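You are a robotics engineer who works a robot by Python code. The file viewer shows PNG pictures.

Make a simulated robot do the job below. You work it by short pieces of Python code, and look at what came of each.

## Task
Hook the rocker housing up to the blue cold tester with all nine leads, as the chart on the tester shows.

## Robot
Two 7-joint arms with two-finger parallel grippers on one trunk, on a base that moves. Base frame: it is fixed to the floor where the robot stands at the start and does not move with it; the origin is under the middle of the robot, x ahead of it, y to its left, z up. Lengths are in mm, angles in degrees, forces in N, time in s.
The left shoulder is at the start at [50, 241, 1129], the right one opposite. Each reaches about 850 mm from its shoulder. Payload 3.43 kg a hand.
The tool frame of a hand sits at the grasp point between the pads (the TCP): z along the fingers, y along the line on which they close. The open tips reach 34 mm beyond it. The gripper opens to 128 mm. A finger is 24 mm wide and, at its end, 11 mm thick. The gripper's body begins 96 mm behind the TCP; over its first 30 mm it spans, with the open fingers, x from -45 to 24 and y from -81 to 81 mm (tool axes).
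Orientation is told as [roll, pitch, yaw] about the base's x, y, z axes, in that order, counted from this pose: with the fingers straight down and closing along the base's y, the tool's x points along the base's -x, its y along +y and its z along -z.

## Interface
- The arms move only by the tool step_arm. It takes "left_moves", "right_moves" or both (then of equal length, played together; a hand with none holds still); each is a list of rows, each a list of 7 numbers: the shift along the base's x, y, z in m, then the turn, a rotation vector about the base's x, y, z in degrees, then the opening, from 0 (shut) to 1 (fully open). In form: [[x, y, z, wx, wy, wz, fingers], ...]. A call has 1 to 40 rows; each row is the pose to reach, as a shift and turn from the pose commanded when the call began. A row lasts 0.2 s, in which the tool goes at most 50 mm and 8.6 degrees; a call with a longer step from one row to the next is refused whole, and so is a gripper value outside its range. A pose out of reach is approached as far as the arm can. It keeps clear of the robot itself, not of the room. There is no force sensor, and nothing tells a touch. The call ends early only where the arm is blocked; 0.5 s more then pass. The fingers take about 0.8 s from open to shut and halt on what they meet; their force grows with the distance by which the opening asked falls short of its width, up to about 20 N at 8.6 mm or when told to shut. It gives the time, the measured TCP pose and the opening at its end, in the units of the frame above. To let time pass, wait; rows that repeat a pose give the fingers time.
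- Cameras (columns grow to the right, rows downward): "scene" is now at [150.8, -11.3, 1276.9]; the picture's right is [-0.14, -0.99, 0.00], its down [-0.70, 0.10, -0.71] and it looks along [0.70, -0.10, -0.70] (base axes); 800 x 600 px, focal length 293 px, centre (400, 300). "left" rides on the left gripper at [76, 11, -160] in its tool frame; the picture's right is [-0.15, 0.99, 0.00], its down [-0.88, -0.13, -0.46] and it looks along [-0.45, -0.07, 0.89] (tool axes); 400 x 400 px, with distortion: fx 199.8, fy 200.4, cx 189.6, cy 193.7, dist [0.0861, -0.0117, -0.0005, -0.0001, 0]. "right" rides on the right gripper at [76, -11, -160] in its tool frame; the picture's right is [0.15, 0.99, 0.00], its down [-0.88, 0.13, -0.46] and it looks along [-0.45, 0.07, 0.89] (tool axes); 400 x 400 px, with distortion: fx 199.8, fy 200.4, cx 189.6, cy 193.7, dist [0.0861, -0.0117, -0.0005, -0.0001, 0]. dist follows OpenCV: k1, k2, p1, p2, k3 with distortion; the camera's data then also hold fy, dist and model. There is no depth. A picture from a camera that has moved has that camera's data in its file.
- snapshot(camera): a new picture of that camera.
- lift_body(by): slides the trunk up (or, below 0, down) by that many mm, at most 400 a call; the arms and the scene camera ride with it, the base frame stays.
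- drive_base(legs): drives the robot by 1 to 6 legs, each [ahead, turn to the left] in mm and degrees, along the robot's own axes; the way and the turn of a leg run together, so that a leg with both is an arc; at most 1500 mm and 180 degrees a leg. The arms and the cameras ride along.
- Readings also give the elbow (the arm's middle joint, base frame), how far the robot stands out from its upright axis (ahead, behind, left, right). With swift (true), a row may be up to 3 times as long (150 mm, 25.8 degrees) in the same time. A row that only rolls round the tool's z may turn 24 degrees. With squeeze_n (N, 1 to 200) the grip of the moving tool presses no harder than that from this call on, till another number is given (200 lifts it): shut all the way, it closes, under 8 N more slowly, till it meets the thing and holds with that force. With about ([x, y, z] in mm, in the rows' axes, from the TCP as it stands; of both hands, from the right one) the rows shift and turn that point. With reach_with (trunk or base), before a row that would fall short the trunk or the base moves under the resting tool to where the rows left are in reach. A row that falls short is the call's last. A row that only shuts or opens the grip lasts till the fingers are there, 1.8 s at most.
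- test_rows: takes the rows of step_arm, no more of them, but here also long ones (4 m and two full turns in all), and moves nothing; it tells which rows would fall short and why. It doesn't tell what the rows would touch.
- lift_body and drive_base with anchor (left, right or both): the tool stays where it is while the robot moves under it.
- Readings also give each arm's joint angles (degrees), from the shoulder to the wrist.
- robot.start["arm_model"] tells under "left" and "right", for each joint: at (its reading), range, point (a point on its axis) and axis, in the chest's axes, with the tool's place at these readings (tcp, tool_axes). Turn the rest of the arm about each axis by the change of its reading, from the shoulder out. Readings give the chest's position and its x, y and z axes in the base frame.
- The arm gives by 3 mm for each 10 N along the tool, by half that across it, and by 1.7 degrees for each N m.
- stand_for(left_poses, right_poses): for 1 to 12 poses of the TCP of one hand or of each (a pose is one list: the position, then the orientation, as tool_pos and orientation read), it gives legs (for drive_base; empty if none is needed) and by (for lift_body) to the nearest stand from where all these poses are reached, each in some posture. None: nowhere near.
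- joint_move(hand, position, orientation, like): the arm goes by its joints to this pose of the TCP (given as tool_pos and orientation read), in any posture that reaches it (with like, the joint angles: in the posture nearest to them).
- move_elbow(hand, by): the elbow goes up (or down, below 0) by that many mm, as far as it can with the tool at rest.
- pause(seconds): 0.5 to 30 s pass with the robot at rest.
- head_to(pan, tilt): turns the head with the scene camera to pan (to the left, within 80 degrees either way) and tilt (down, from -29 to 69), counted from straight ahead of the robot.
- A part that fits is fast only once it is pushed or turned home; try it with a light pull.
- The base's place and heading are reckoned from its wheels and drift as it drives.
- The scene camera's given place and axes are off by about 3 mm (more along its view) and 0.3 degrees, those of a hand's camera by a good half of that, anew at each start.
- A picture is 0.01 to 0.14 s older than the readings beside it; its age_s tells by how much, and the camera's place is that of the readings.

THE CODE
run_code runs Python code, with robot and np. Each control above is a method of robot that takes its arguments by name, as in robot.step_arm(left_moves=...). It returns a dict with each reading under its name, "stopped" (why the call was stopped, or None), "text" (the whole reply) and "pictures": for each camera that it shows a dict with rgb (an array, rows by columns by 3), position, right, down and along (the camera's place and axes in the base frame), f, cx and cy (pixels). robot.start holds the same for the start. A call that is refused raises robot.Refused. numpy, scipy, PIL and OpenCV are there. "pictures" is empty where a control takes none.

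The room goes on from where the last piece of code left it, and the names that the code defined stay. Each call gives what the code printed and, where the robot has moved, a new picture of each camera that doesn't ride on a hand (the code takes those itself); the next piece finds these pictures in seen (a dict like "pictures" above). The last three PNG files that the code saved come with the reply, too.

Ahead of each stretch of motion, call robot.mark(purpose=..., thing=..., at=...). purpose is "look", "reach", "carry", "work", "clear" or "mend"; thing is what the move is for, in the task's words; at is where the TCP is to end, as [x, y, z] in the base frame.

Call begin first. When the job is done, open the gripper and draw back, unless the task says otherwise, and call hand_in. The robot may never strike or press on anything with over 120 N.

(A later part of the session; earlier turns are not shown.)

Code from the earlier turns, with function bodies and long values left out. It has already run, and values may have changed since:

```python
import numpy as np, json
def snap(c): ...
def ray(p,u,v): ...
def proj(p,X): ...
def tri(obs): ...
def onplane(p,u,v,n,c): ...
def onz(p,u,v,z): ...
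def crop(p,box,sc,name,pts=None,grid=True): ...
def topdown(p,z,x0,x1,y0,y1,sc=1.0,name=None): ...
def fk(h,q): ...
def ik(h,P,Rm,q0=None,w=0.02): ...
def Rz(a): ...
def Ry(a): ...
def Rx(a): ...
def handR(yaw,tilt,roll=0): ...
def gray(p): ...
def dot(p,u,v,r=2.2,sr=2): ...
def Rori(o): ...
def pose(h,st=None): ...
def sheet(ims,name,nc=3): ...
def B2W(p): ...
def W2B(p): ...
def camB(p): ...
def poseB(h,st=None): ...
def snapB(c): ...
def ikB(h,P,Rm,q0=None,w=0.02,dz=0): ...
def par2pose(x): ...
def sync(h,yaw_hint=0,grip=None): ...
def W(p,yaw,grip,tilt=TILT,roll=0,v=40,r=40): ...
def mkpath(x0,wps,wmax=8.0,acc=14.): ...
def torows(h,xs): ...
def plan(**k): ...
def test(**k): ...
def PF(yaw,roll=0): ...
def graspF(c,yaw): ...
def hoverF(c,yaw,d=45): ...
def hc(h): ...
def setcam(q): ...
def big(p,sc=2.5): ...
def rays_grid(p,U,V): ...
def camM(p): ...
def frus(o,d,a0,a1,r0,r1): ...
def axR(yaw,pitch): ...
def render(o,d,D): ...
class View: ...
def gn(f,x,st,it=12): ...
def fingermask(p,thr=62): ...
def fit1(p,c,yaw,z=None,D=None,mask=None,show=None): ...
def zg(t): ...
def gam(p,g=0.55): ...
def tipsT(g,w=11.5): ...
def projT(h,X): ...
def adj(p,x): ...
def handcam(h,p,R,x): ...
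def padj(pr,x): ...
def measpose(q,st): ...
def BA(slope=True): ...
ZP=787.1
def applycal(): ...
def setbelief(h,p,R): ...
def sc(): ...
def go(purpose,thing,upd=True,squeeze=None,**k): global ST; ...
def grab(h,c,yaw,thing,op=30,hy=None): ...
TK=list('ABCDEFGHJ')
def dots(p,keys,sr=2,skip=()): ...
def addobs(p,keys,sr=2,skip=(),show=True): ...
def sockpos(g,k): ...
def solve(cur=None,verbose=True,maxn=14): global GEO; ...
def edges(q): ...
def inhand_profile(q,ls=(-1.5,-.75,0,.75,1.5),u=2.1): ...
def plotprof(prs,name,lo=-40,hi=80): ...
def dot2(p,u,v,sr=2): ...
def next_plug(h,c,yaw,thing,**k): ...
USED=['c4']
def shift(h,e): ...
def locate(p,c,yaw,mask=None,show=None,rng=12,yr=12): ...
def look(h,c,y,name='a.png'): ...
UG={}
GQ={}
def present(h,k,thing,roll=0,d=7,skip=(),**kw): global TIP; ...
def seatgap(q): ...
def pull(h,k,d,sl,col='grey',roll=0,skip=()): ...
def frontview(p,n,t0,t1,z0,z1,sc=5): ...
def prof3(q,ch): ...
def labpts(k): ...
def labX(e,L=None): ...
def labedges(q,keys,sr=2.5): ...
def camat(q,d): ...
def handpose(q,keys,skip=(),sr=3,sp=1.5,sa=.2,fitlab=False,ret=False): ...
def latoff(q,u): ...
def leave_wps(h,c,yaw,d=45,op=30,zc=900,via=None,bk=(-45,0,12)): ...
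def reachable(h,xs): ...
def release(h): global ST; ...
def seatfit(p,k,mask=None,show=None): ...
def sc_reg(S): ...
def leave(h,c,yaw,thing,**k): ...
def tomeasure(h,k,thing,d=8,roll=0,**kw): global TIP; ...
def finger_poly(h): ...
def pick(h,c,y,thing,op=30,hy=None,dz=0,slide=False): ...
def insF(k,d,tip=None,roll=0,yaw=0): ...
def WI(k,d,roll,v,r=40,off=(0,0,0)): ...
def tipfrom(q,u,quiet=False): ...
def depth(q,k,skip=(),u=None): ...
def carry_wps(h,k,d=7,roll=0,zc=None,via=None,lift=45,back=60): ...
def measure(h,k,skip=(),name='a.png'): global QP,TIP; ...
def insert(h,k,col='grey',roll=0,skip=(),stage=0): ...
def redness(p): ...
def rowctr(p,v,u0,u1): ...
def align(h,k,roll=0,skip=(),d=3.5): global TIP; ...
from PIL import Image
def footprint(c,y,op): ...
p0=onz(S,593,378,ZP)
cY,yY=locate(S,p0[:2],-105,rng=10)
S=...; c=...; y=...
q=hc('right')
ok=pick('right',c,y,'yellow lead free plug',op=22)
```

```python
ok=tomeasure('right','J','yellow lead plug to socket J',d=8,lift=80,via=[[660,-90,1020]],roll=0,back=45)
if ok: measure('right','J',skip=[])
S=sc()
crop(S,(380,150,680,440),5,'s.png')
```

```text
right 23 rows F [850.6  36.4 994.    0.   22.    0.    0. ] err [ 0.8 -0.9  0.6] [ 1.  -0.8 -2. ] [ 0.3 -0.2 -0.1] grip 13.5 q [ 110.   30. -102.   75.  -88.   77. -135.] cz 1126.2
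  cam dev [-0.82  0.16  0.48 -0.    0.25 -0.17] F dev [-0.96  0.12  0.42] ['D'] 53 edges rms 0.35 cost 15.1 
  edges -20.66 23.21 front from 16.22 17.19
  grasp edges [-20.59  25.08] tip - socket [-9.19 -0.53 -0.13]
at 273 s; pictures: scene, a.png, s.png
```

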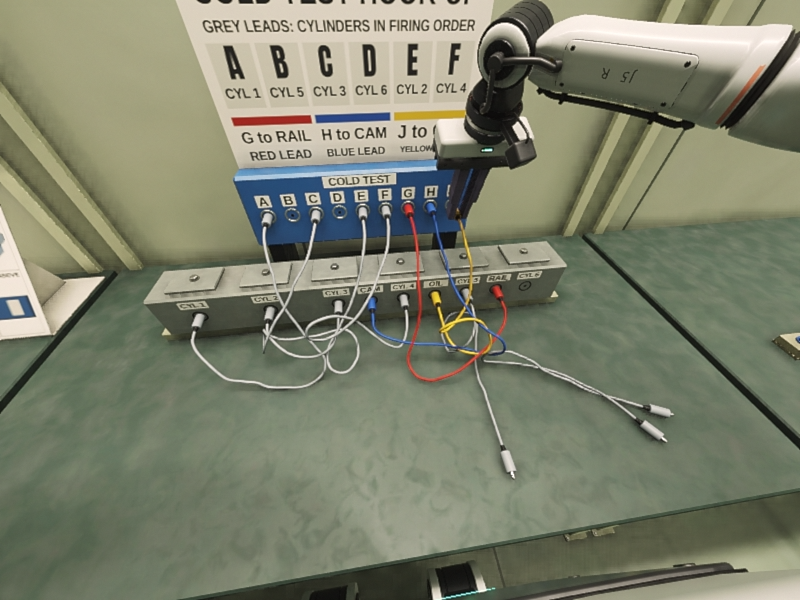

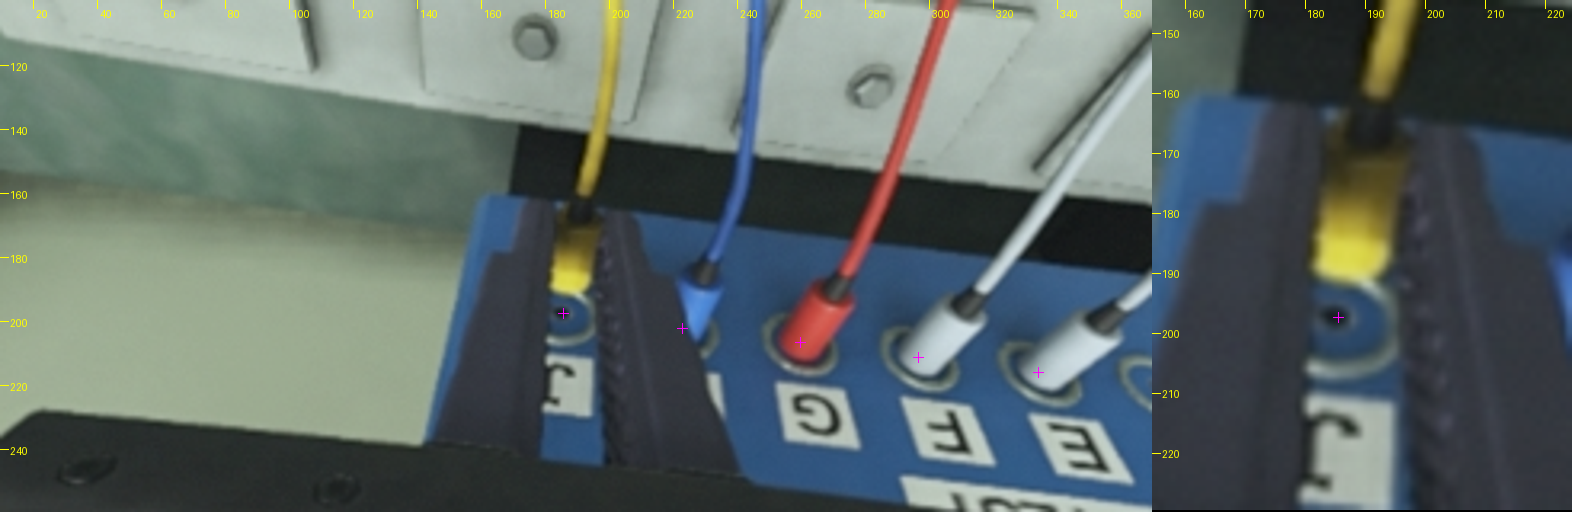

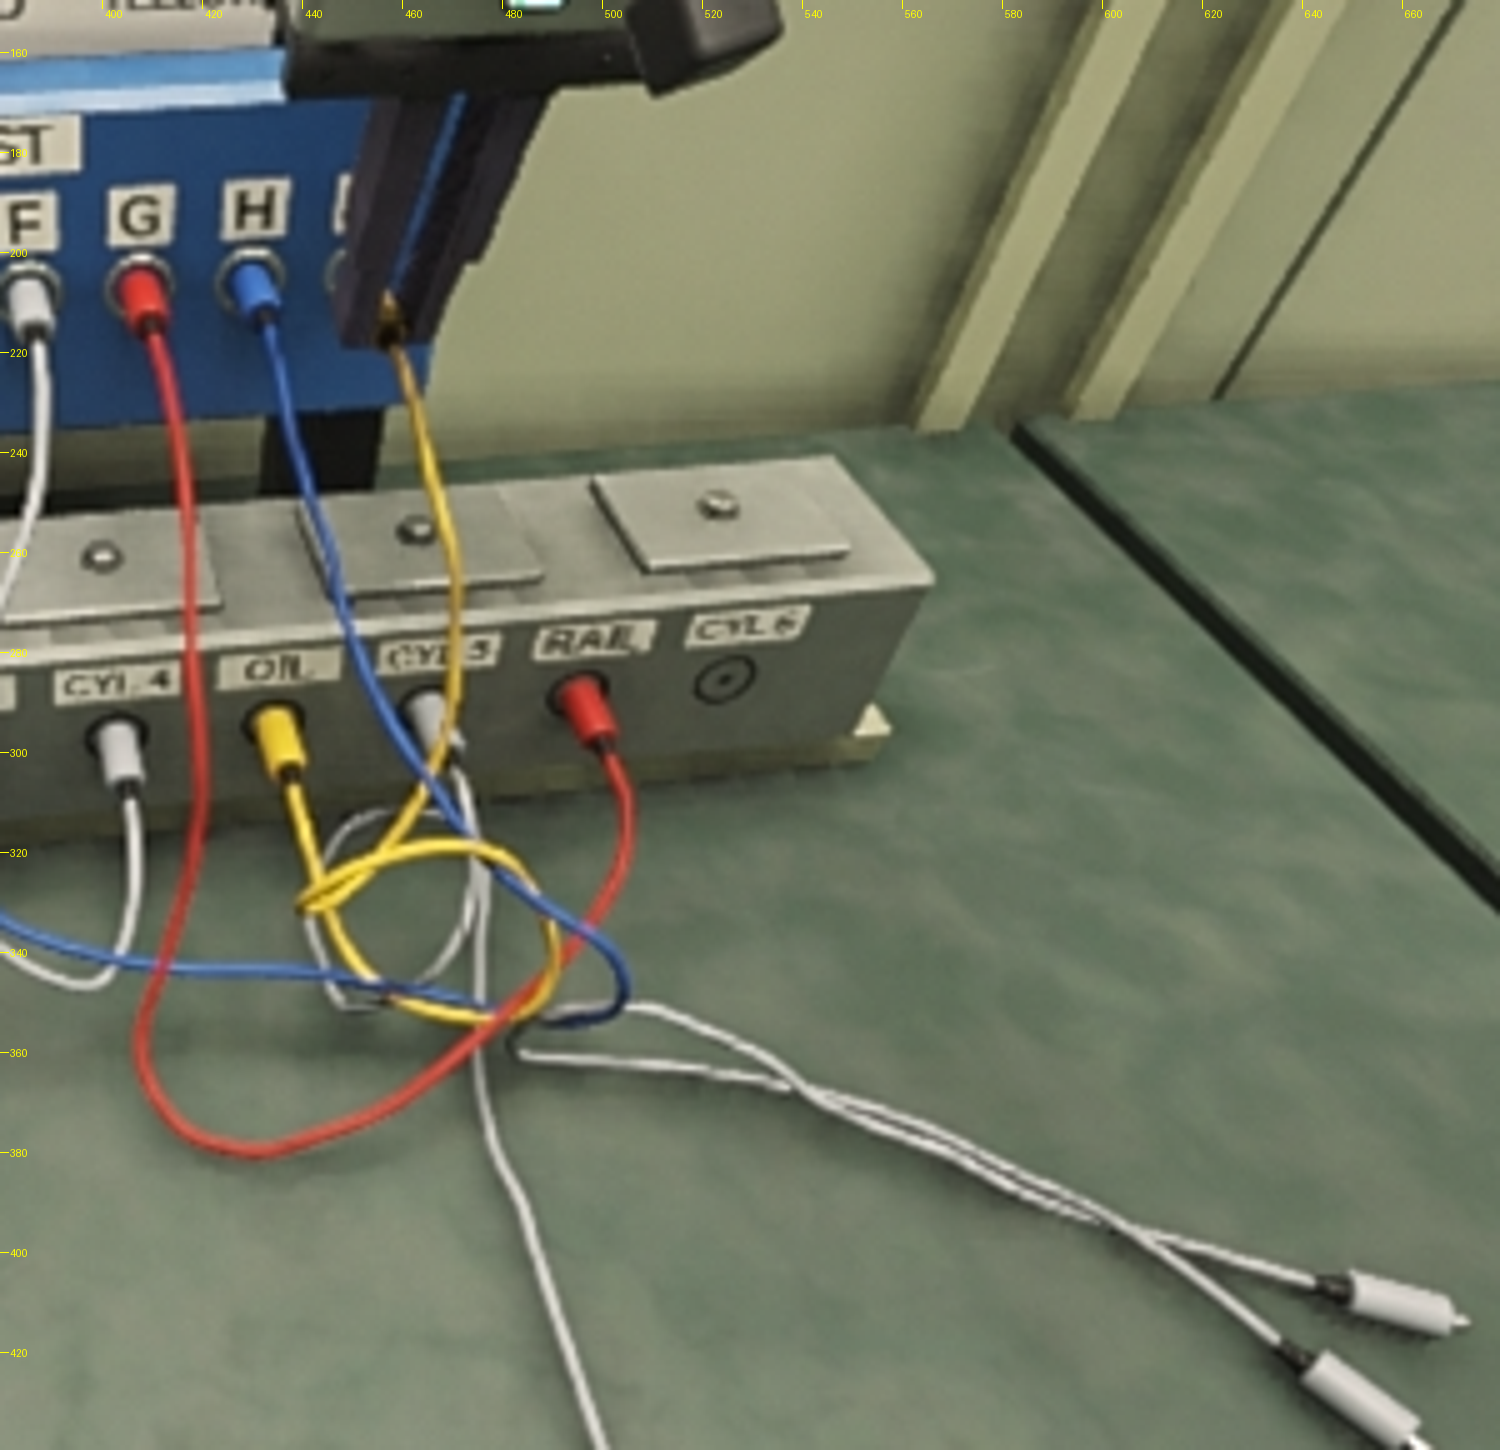

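```python
shift('right',[0,0.5,0])
ok=insert('right','J',col='yellow',roll=0);print(ok,USED)
S=sc_reg(sc())
crop(S,(380,260,720,500),5,'s.png')
```

```text
right 4 rows F [865.5  36.4 994.    0.   22.    0.    0. ] err [-3.2 -0.6 -0.4] [-2.4  0.8 -0.4] [-0.4  0.2 -0.1] grip 13.3 q [ 110.   28. -102.   70.  -88.   78. -137.] cz 1125.4
  cam dev [-0.86 -0.25  0.36 -0.15  0.32 -0.24] F dev [-4.33 -0.62  0.25] ['D'] 50 edges rms 0.31 cost 12.9 
  edges -21.63 24.0 front from 16.98 16.22
  => tip - socket [ 1.57 -0.8   0.01] slip -0.1
NOT ENTERED
False ['c4', 'c5', 'oil', 'cam', 'c3', 'rail', 'c2', 'c1', 'A', 'E', 'C', 'G', 'F', 'H']
at 274 s; pictures: scene, a.png, s.png
```

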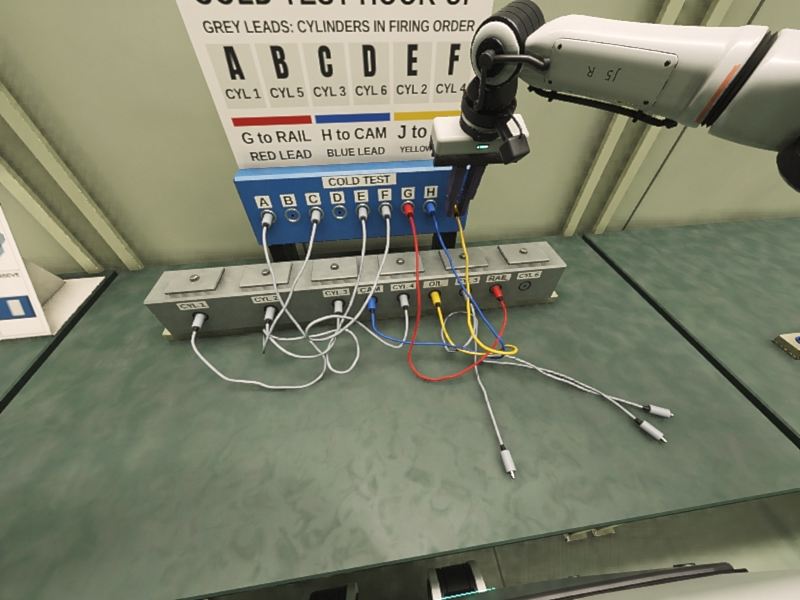

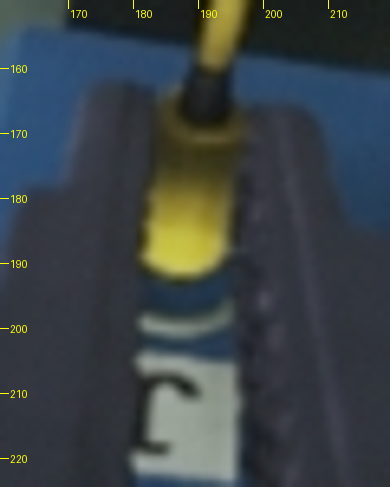

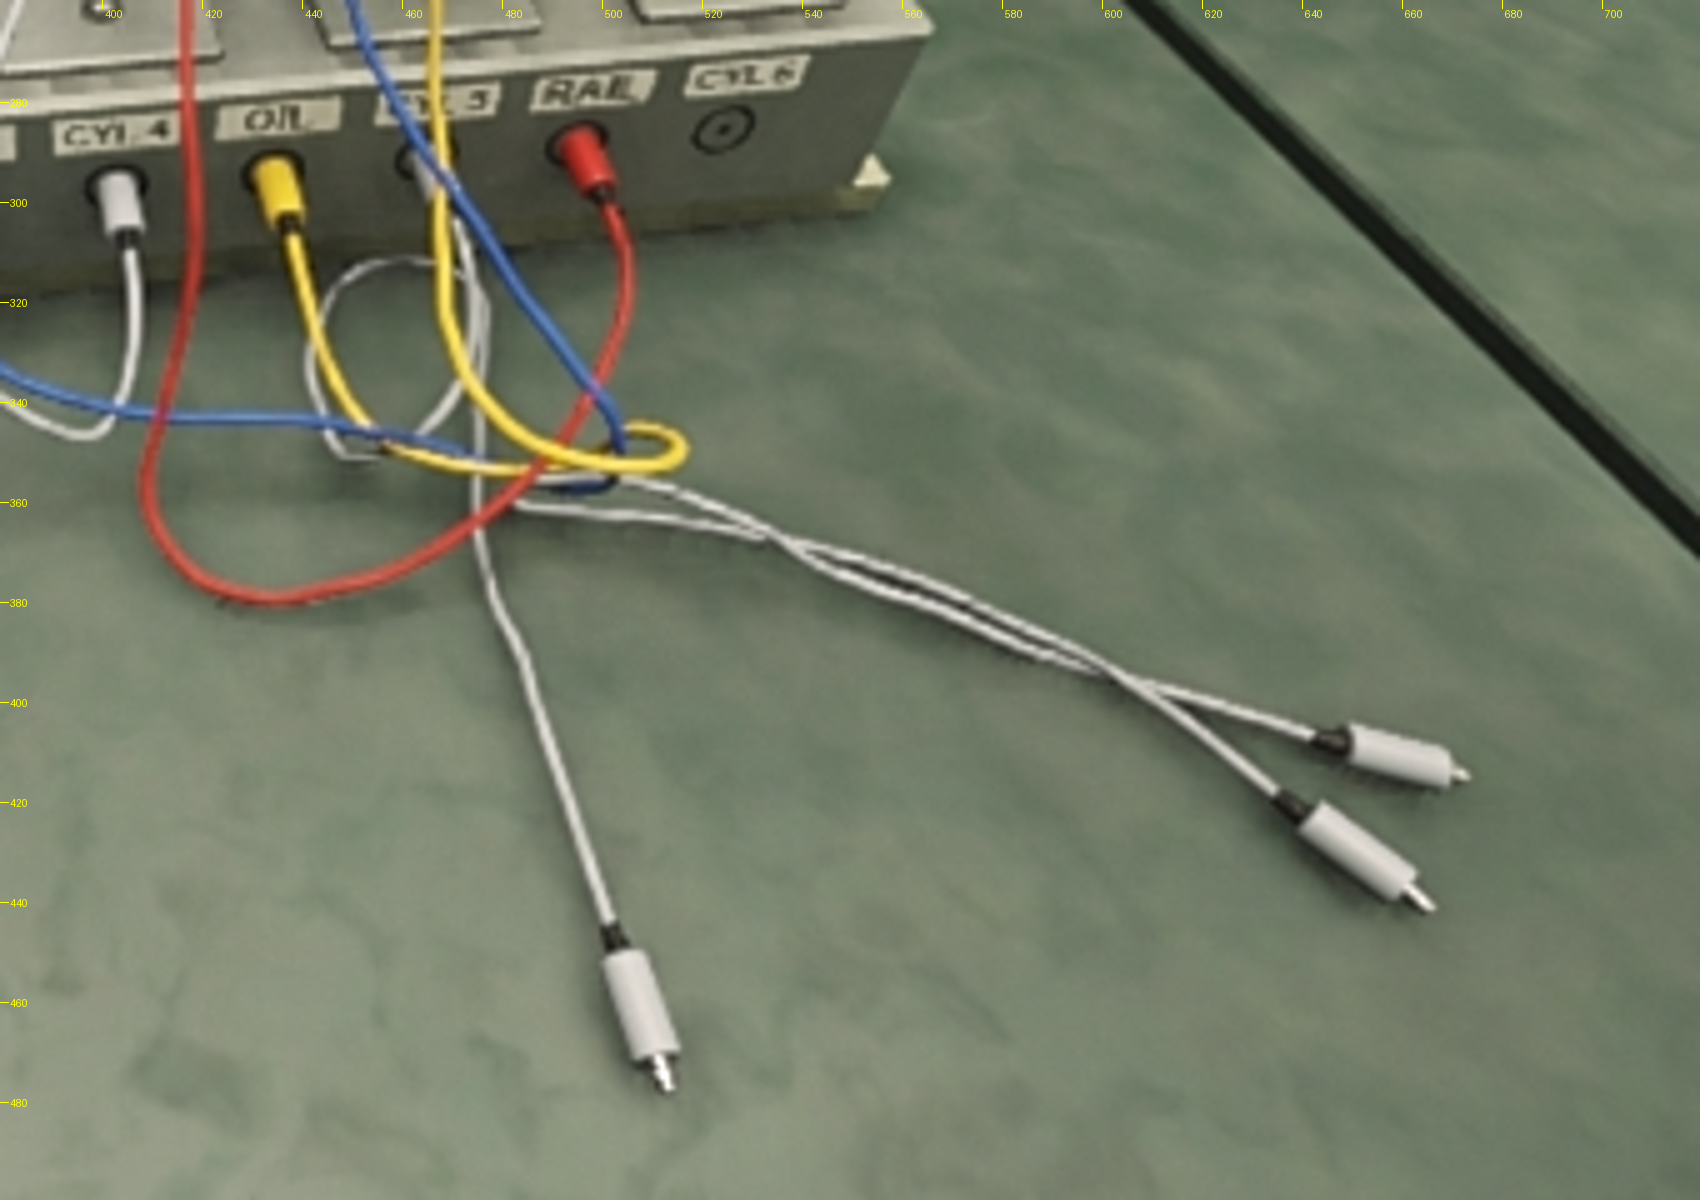

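```python
q0=hc('right')
go('work','yellow lead plug into socket J',upd=False,right=[WI('J',-9.5,0,4)])
q=hc('right');d,sl=depth(q,'J');print(seatgap(q0),seatgap(q))
sheet([crop(gam(x,.8),(160,150,220,225),9,None) for x in (QP,q0,q)],'a.png',4)
```

```text
right 1 rows F [869.   36.4 994.    0.   22.    0.    0. ] err [-3.2 -1.2 -0.5] [-2.9  0.5 -1. ] [-0.2  0.5 -0.2] grip 13.1 q [ 110.   27. -102.   68.  -87.   78. -138.] cz 1125.4
  cam dev [-1.53 -0.12  0.26 -0.17  0.4  -0.15] F dev [-5.26 -0.38  0.07] ['D'] 50 edges rms 0.32 cost 13.4 
  edges -21.63 24.08 front from 17.06 16.22
  => tip - socket [ 4.18 -0.53 -0.35] slip -0.07
12.94 19.86
at 275 s; pictures: scene, a.png
```

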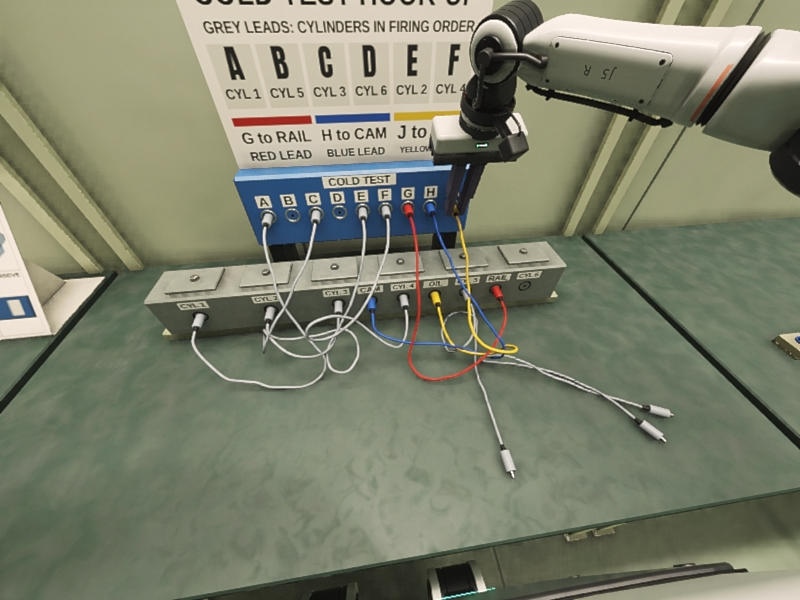

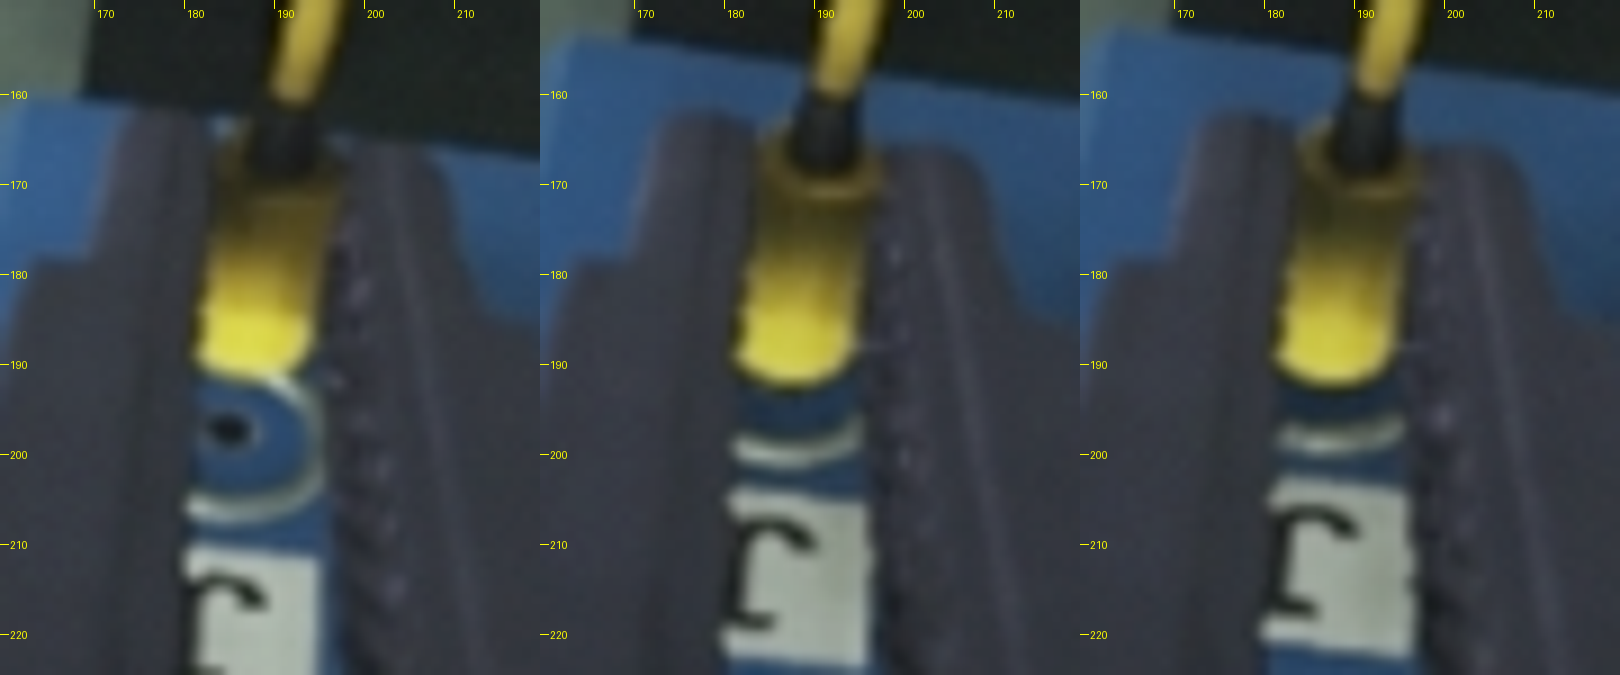

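```python
ok=insert('right','J',col='yellow',roll=0,stage=1);print(ok,USED)
```

```text
right 2 rows F [876.5  36.4 994.    0.   22.    0.    0. ] err [-6.5  1.1 -0.1] [-4.5 -0.1 -0.2] [-0.4  0.9 -0. ] grip 13.1 q [ 109.   26. -101.   66.  -87.   79. -140.] cz 1126.4
  cam dev [-1.09  0.11  0.57 -0.15  0.6  -0.23] F dev [-8.45 -0.24  0.25] ['D'] 48 edges rms 0.34 cost 15.5 
  edges -21.72 23.99 front from 16.98 16.13
  => tip - socket [ 8.4  -0.37 -0.44] slip -0.15
  gap 14.69
NOT HOME
False ['c4', 'c5', 'oil', 'cam', 'c3', 'rail', 'c2', 'c1', 'A', 'E', 'C', 'G', 'F', 'H']
at 276 s; pictures: scene, a.png
```

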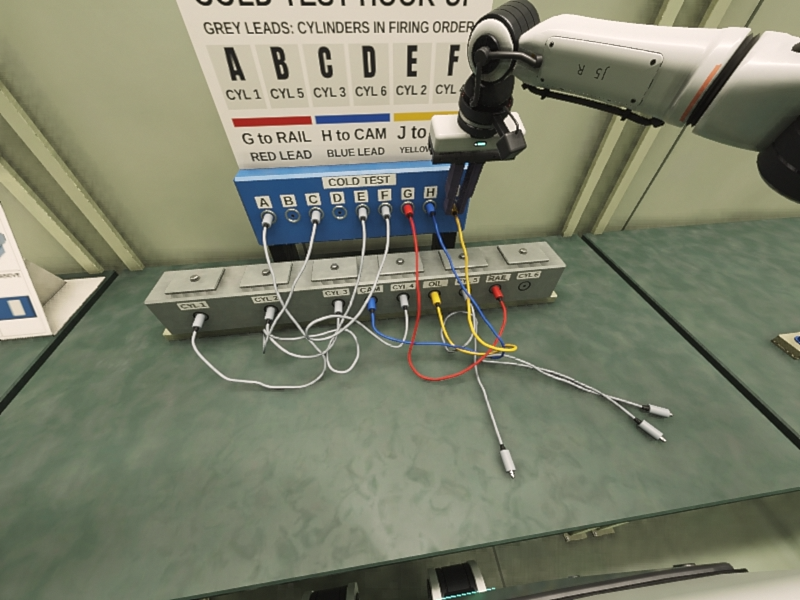

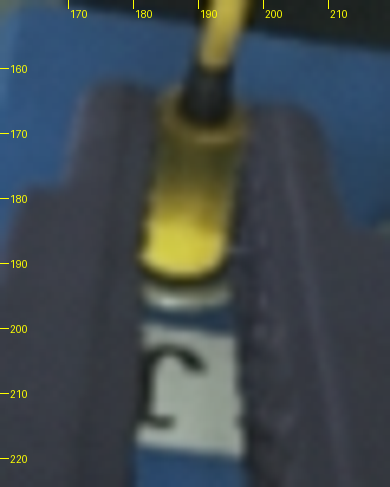

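```python
q0=hc('right')
go('work','yellow lead plug into socket J, light pull',upd=False,right=[WI('J',-7.3,0,6)])
q=hc('right');d,sl=depth(q,'J');print(seatgap(q0),seatgap(q))
sheet([crop(gam(x,.8),(160,150,220,225),9,None) for x in (q0,q)],'a.png',4)
```

```text
right 2 rows F [866.8  36.4 994.    0.   22.    0.    0. ] err [ 1.9 -1.6 -0.7] [ 3.5 -0.7 -0.7] [-0.1 -0.7  0.2] grip 13.1 q [ 109.   28. -101.   70.  -88.   77. -138.] cz 1125.7
  cam dev [-1.24 -0.27 -0.27 -0.14  0.47 -0.21] F dev [ 0.82 -0.41 -0.22] ['D'] 49 edges rms 0.35 cost 14.1 
  edges -21.8 24.03 front from 17.01 16.05
  => tip - socket [ 7.95 -0.42 -0.11] slip -0.18
14.62 15.59
at 276 s; pictures: scene, a.png
```

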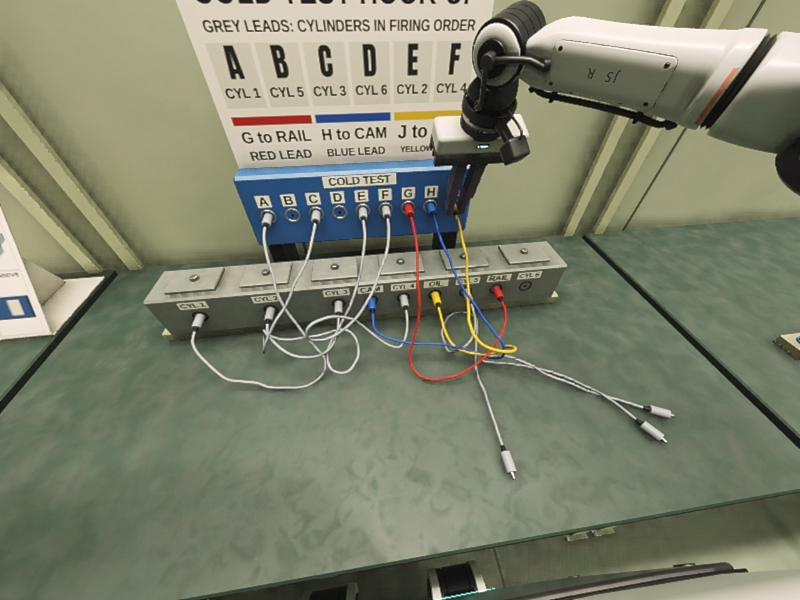

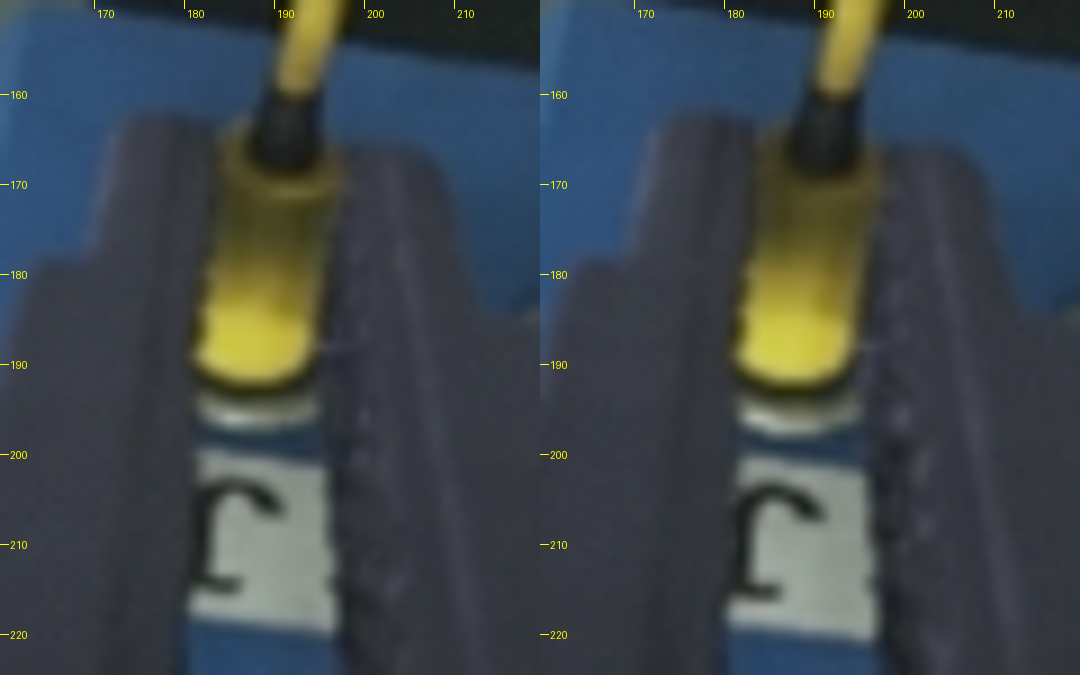

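```python
USED.append('J')
release('right')
q=hc('right')
r=handpose(q,TK,USED,ret=True,sp=1.)
sh=[]
for k in 'JGFE': print(k,seatfit(r[1],k,fingermask(r[1]) if k=='J' else None,sh))
crop(gam(q,.8),(130,140,350,240),6,'a.png')
Ss=[sc() for i in range(6)];S=dict(Ss[0],rgb=np.mean([s['rgb'] for s in Ss],0).astype(np.uint8))
crop(gam(S,.85),(430,310,570,400),12,'s.png')
```

```text
cam dev [-0.84 -0.12 -0.2  -0.15  0.22 -0.04] F dev [-0.96 -0.22 -0.25] ['D'] 50 edges rms 0.3 cost 10.8 
J (array([-0.37, -0.4 ,  1.14, -0.51,  0.31]), np.float64(10.9))
G (array([-0.75,  0.73, -0.02,  0.07,  0.18]), np.float64(7.3))
F (array([-0.91,  1.49, -0.93,  0.3 ,  0.09]), np.float64(7.8))
E (array([-0.35, -1.29,  0.29,  0.64, -0.  ]), np.float64(8.7))
at 277 s; pictures: scene, a.png, s.png
```

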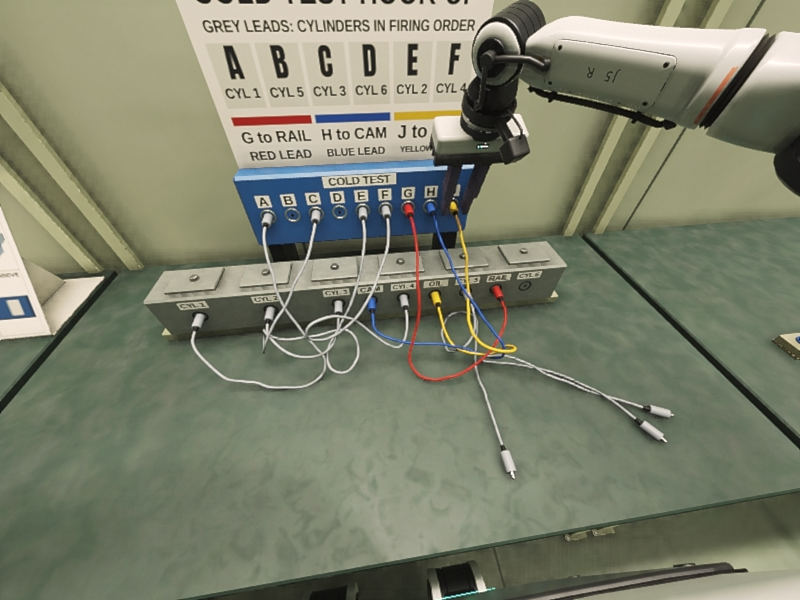

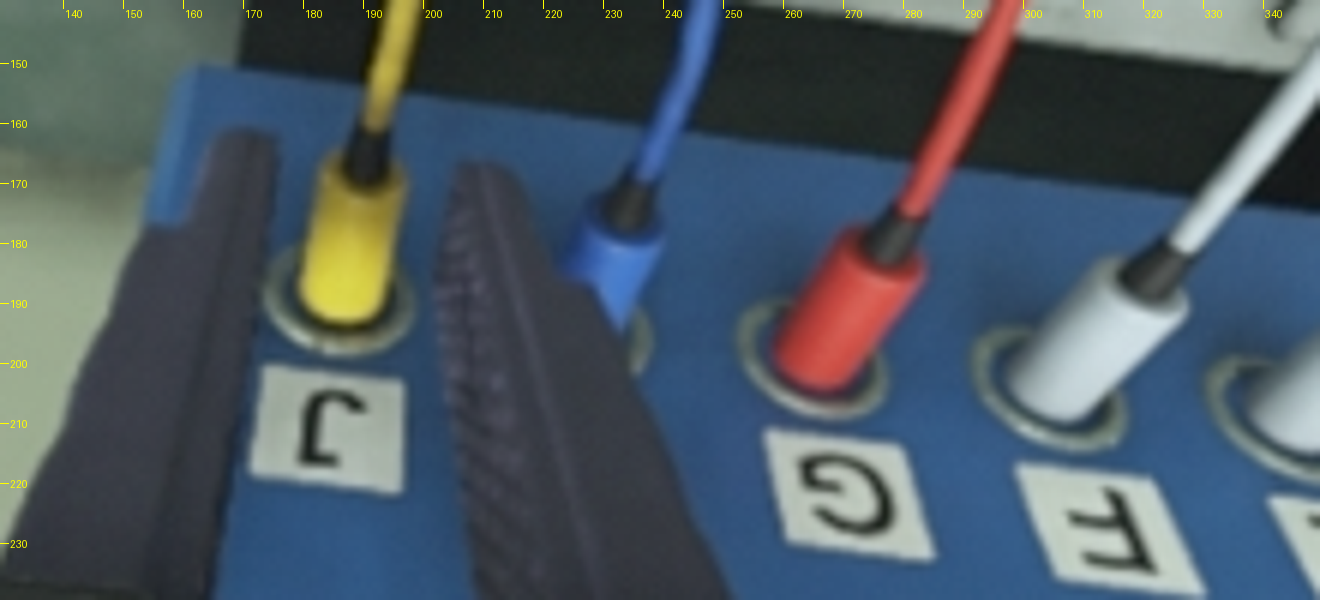

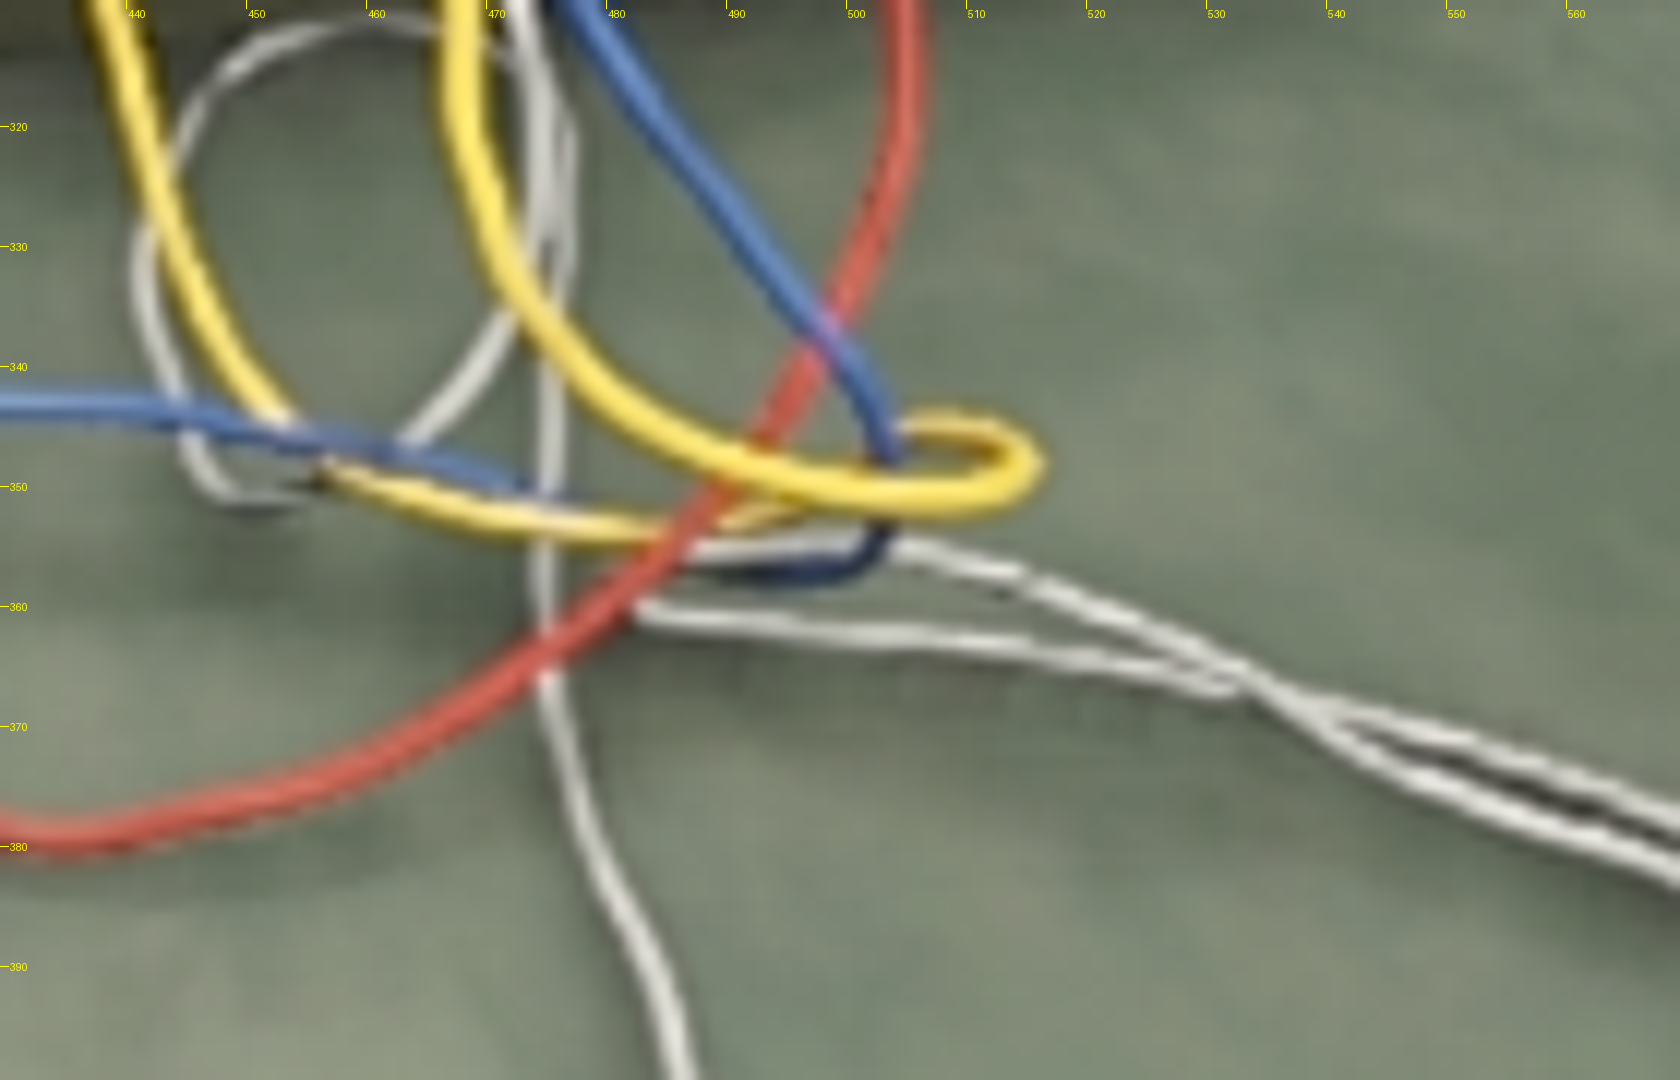

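```python
S=sc()
p0=onz(S,651,430,ZP);cL,yL=locate(S,p0[:2],-135,rng=10)
p1=onz(S,660,411,ZP);cU,yU=locate(S,p1[:2],-110,rng=10)
pl=np.array([onz(S,*uv,785) for uv in [(481,358),(483,360),(510,363),(535,367),(570,378),(603,394),(635,419)]]);print(pl.round(),np.linalg.norm(np.diff(pl,axis=0),axis=1).sum())
if leave('right',cL,yL,'CYL 6 lead, housing plug',via=[640,-130,990],bk=(-45,-15,12)):
    c,y=look('right',cL,yL);print(c,y)
    Image.fromarray(hc('right')['rgb']).resize((1200,1200),Image.BICUBIC).save('r.png')
    S=sc_reg(sc());print([(k,seatfit(S,k)[0][0]) for k in 'ACEFGHJ'])
```

```text
plug scene [ 491.5 -217.5  787.1] -152.5 e 6.1
 plug scene [ 518.6 -253.1  787.1] -117.3 e 6.4
[[ 662.    9.  785.]
 [ 657.    6.  785.]
 [ 643.  -43.  785.]
 [ 628.  -87.  785.]
 [ 597. -141.  785.]
 [ 560. -182.  785.]
 [ 511. -207.  785.]] 275.2040582314246
right 23 rows F [ 508.2 -208.8  825.5 -152.5   22.     0.    30. ] err [-1.4 -1.7 -0. ] [-1.7 -2.5 -0.1] [-0.3  0.1  0.1] grip 29.5 q [ 110.   76. -123.  112.  -88.   98.    8.] cz 1127.3
 plug right [ 490.5 -218.8  787.1] -151.6 e 4.4
 plug scene [ 491.2 -217.8  787.1] -152.9 e 7.1
[ 490.453 -218.816  787.1  ] -151.55410386943876
[('A', np.float64(-1.01)), ('C', np.float64(-0.71)), ('E', np.float64(-0.5)), ('F', np.float64(0.57)), ('G', np.float64(-1.06)), ('H', np.float64(-0.36)), ('J', np.float64(-0.95))]
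at 282 s; pictures: scene, a.png, r.png
```

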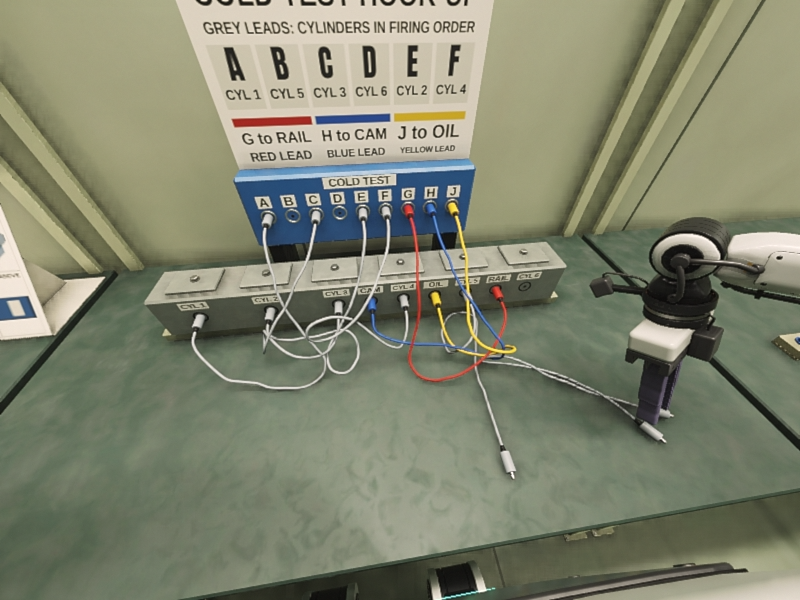

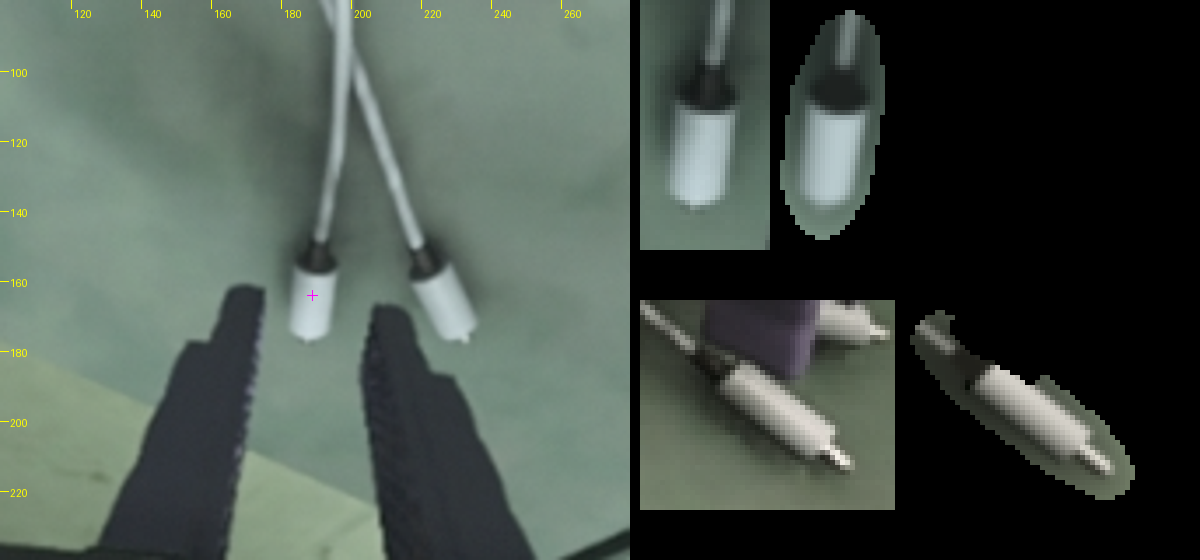

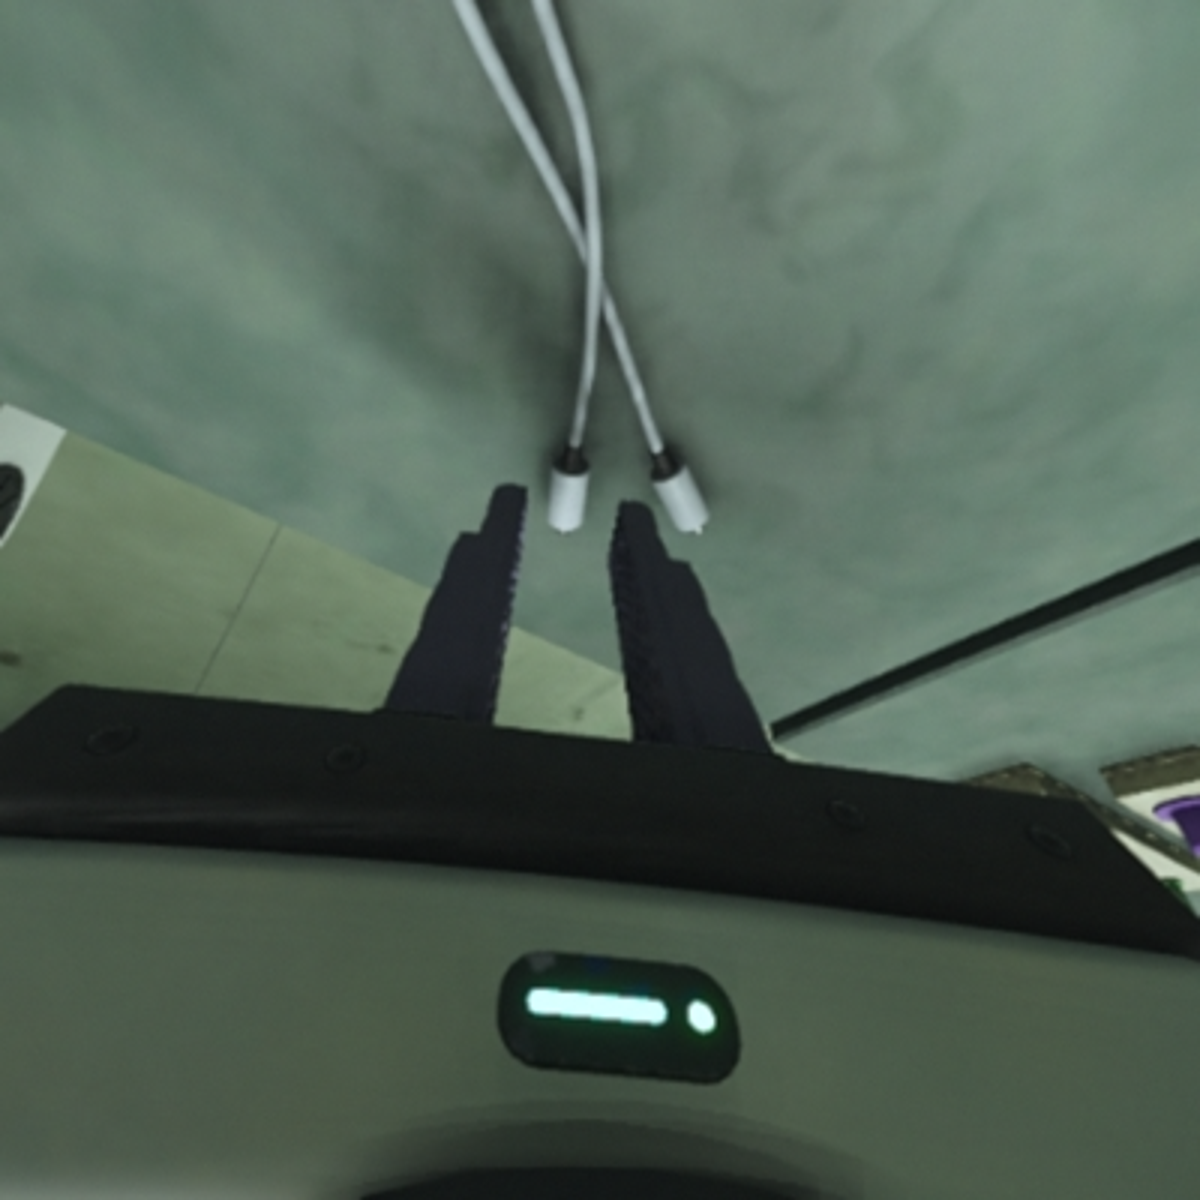

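```python
DT=0
ok=pick('right',c,y,'CYL 6 lead, housing plug',op=26);e=edges(GQ['right']);print(ok,e)
crop(gam(GQ['right'],.8),(140,120,240,230),6,'b.png')
if ok and 43.5<e[1]-e[0]<46.5 and UG['right']>1:
    ok=tomeasure('right','c6','CYL 6 lead plug to CYL 6',d=8,lift=50,via=[[610,-195,885]],roll=0,back=45)
    if ok: measure('right','c6',skip=[])
    crop(sc(),(380,200,720,470),5,'s.png')
```

```text
right 5 rows F [ 492.2 -217.9  783.8 -151.6   22.     0.     0. ] err [1.9 3.6 1.3] [2.9 0.1 0.4] [0.1 0.3 0.1] grip 13.8 q [ 105.   77. -125.  113.  -92.   92.    7.] cz 1126.4
  edges -17.46 27.63 front from 18.01 18.58
  u 2.61 front planned 18.73 seen 18.29 -> u 2.47
True [-17.46  27.63]
right 27 rows F [ 751.4 -118.5  846.5    0.    22.     0.     0. ] err [-0.  -1.1 -1.1] [ 1.2  1.3 -0.3] [-0.1 -0.2  0.1] grip 13.7 q [ 109.   63. -119.  104. -101.   60. -135.] cz 1125.3
  cam dev [ 0.28 -0.49 -1.03 -0.06  0.03 -0.09] F dev [ 0.26 -0.54 -1.03] ['c6'] 47 edges rms 0.1 cost 2.1 
  edges -22.74 27.78 front from 18.3 13.48
  grasp edges [-17.46  27.63] tip - socket [-9.75 -0.49 -1.48]
at 290 s; pictures: scene, b.png, a.png, s.png
```

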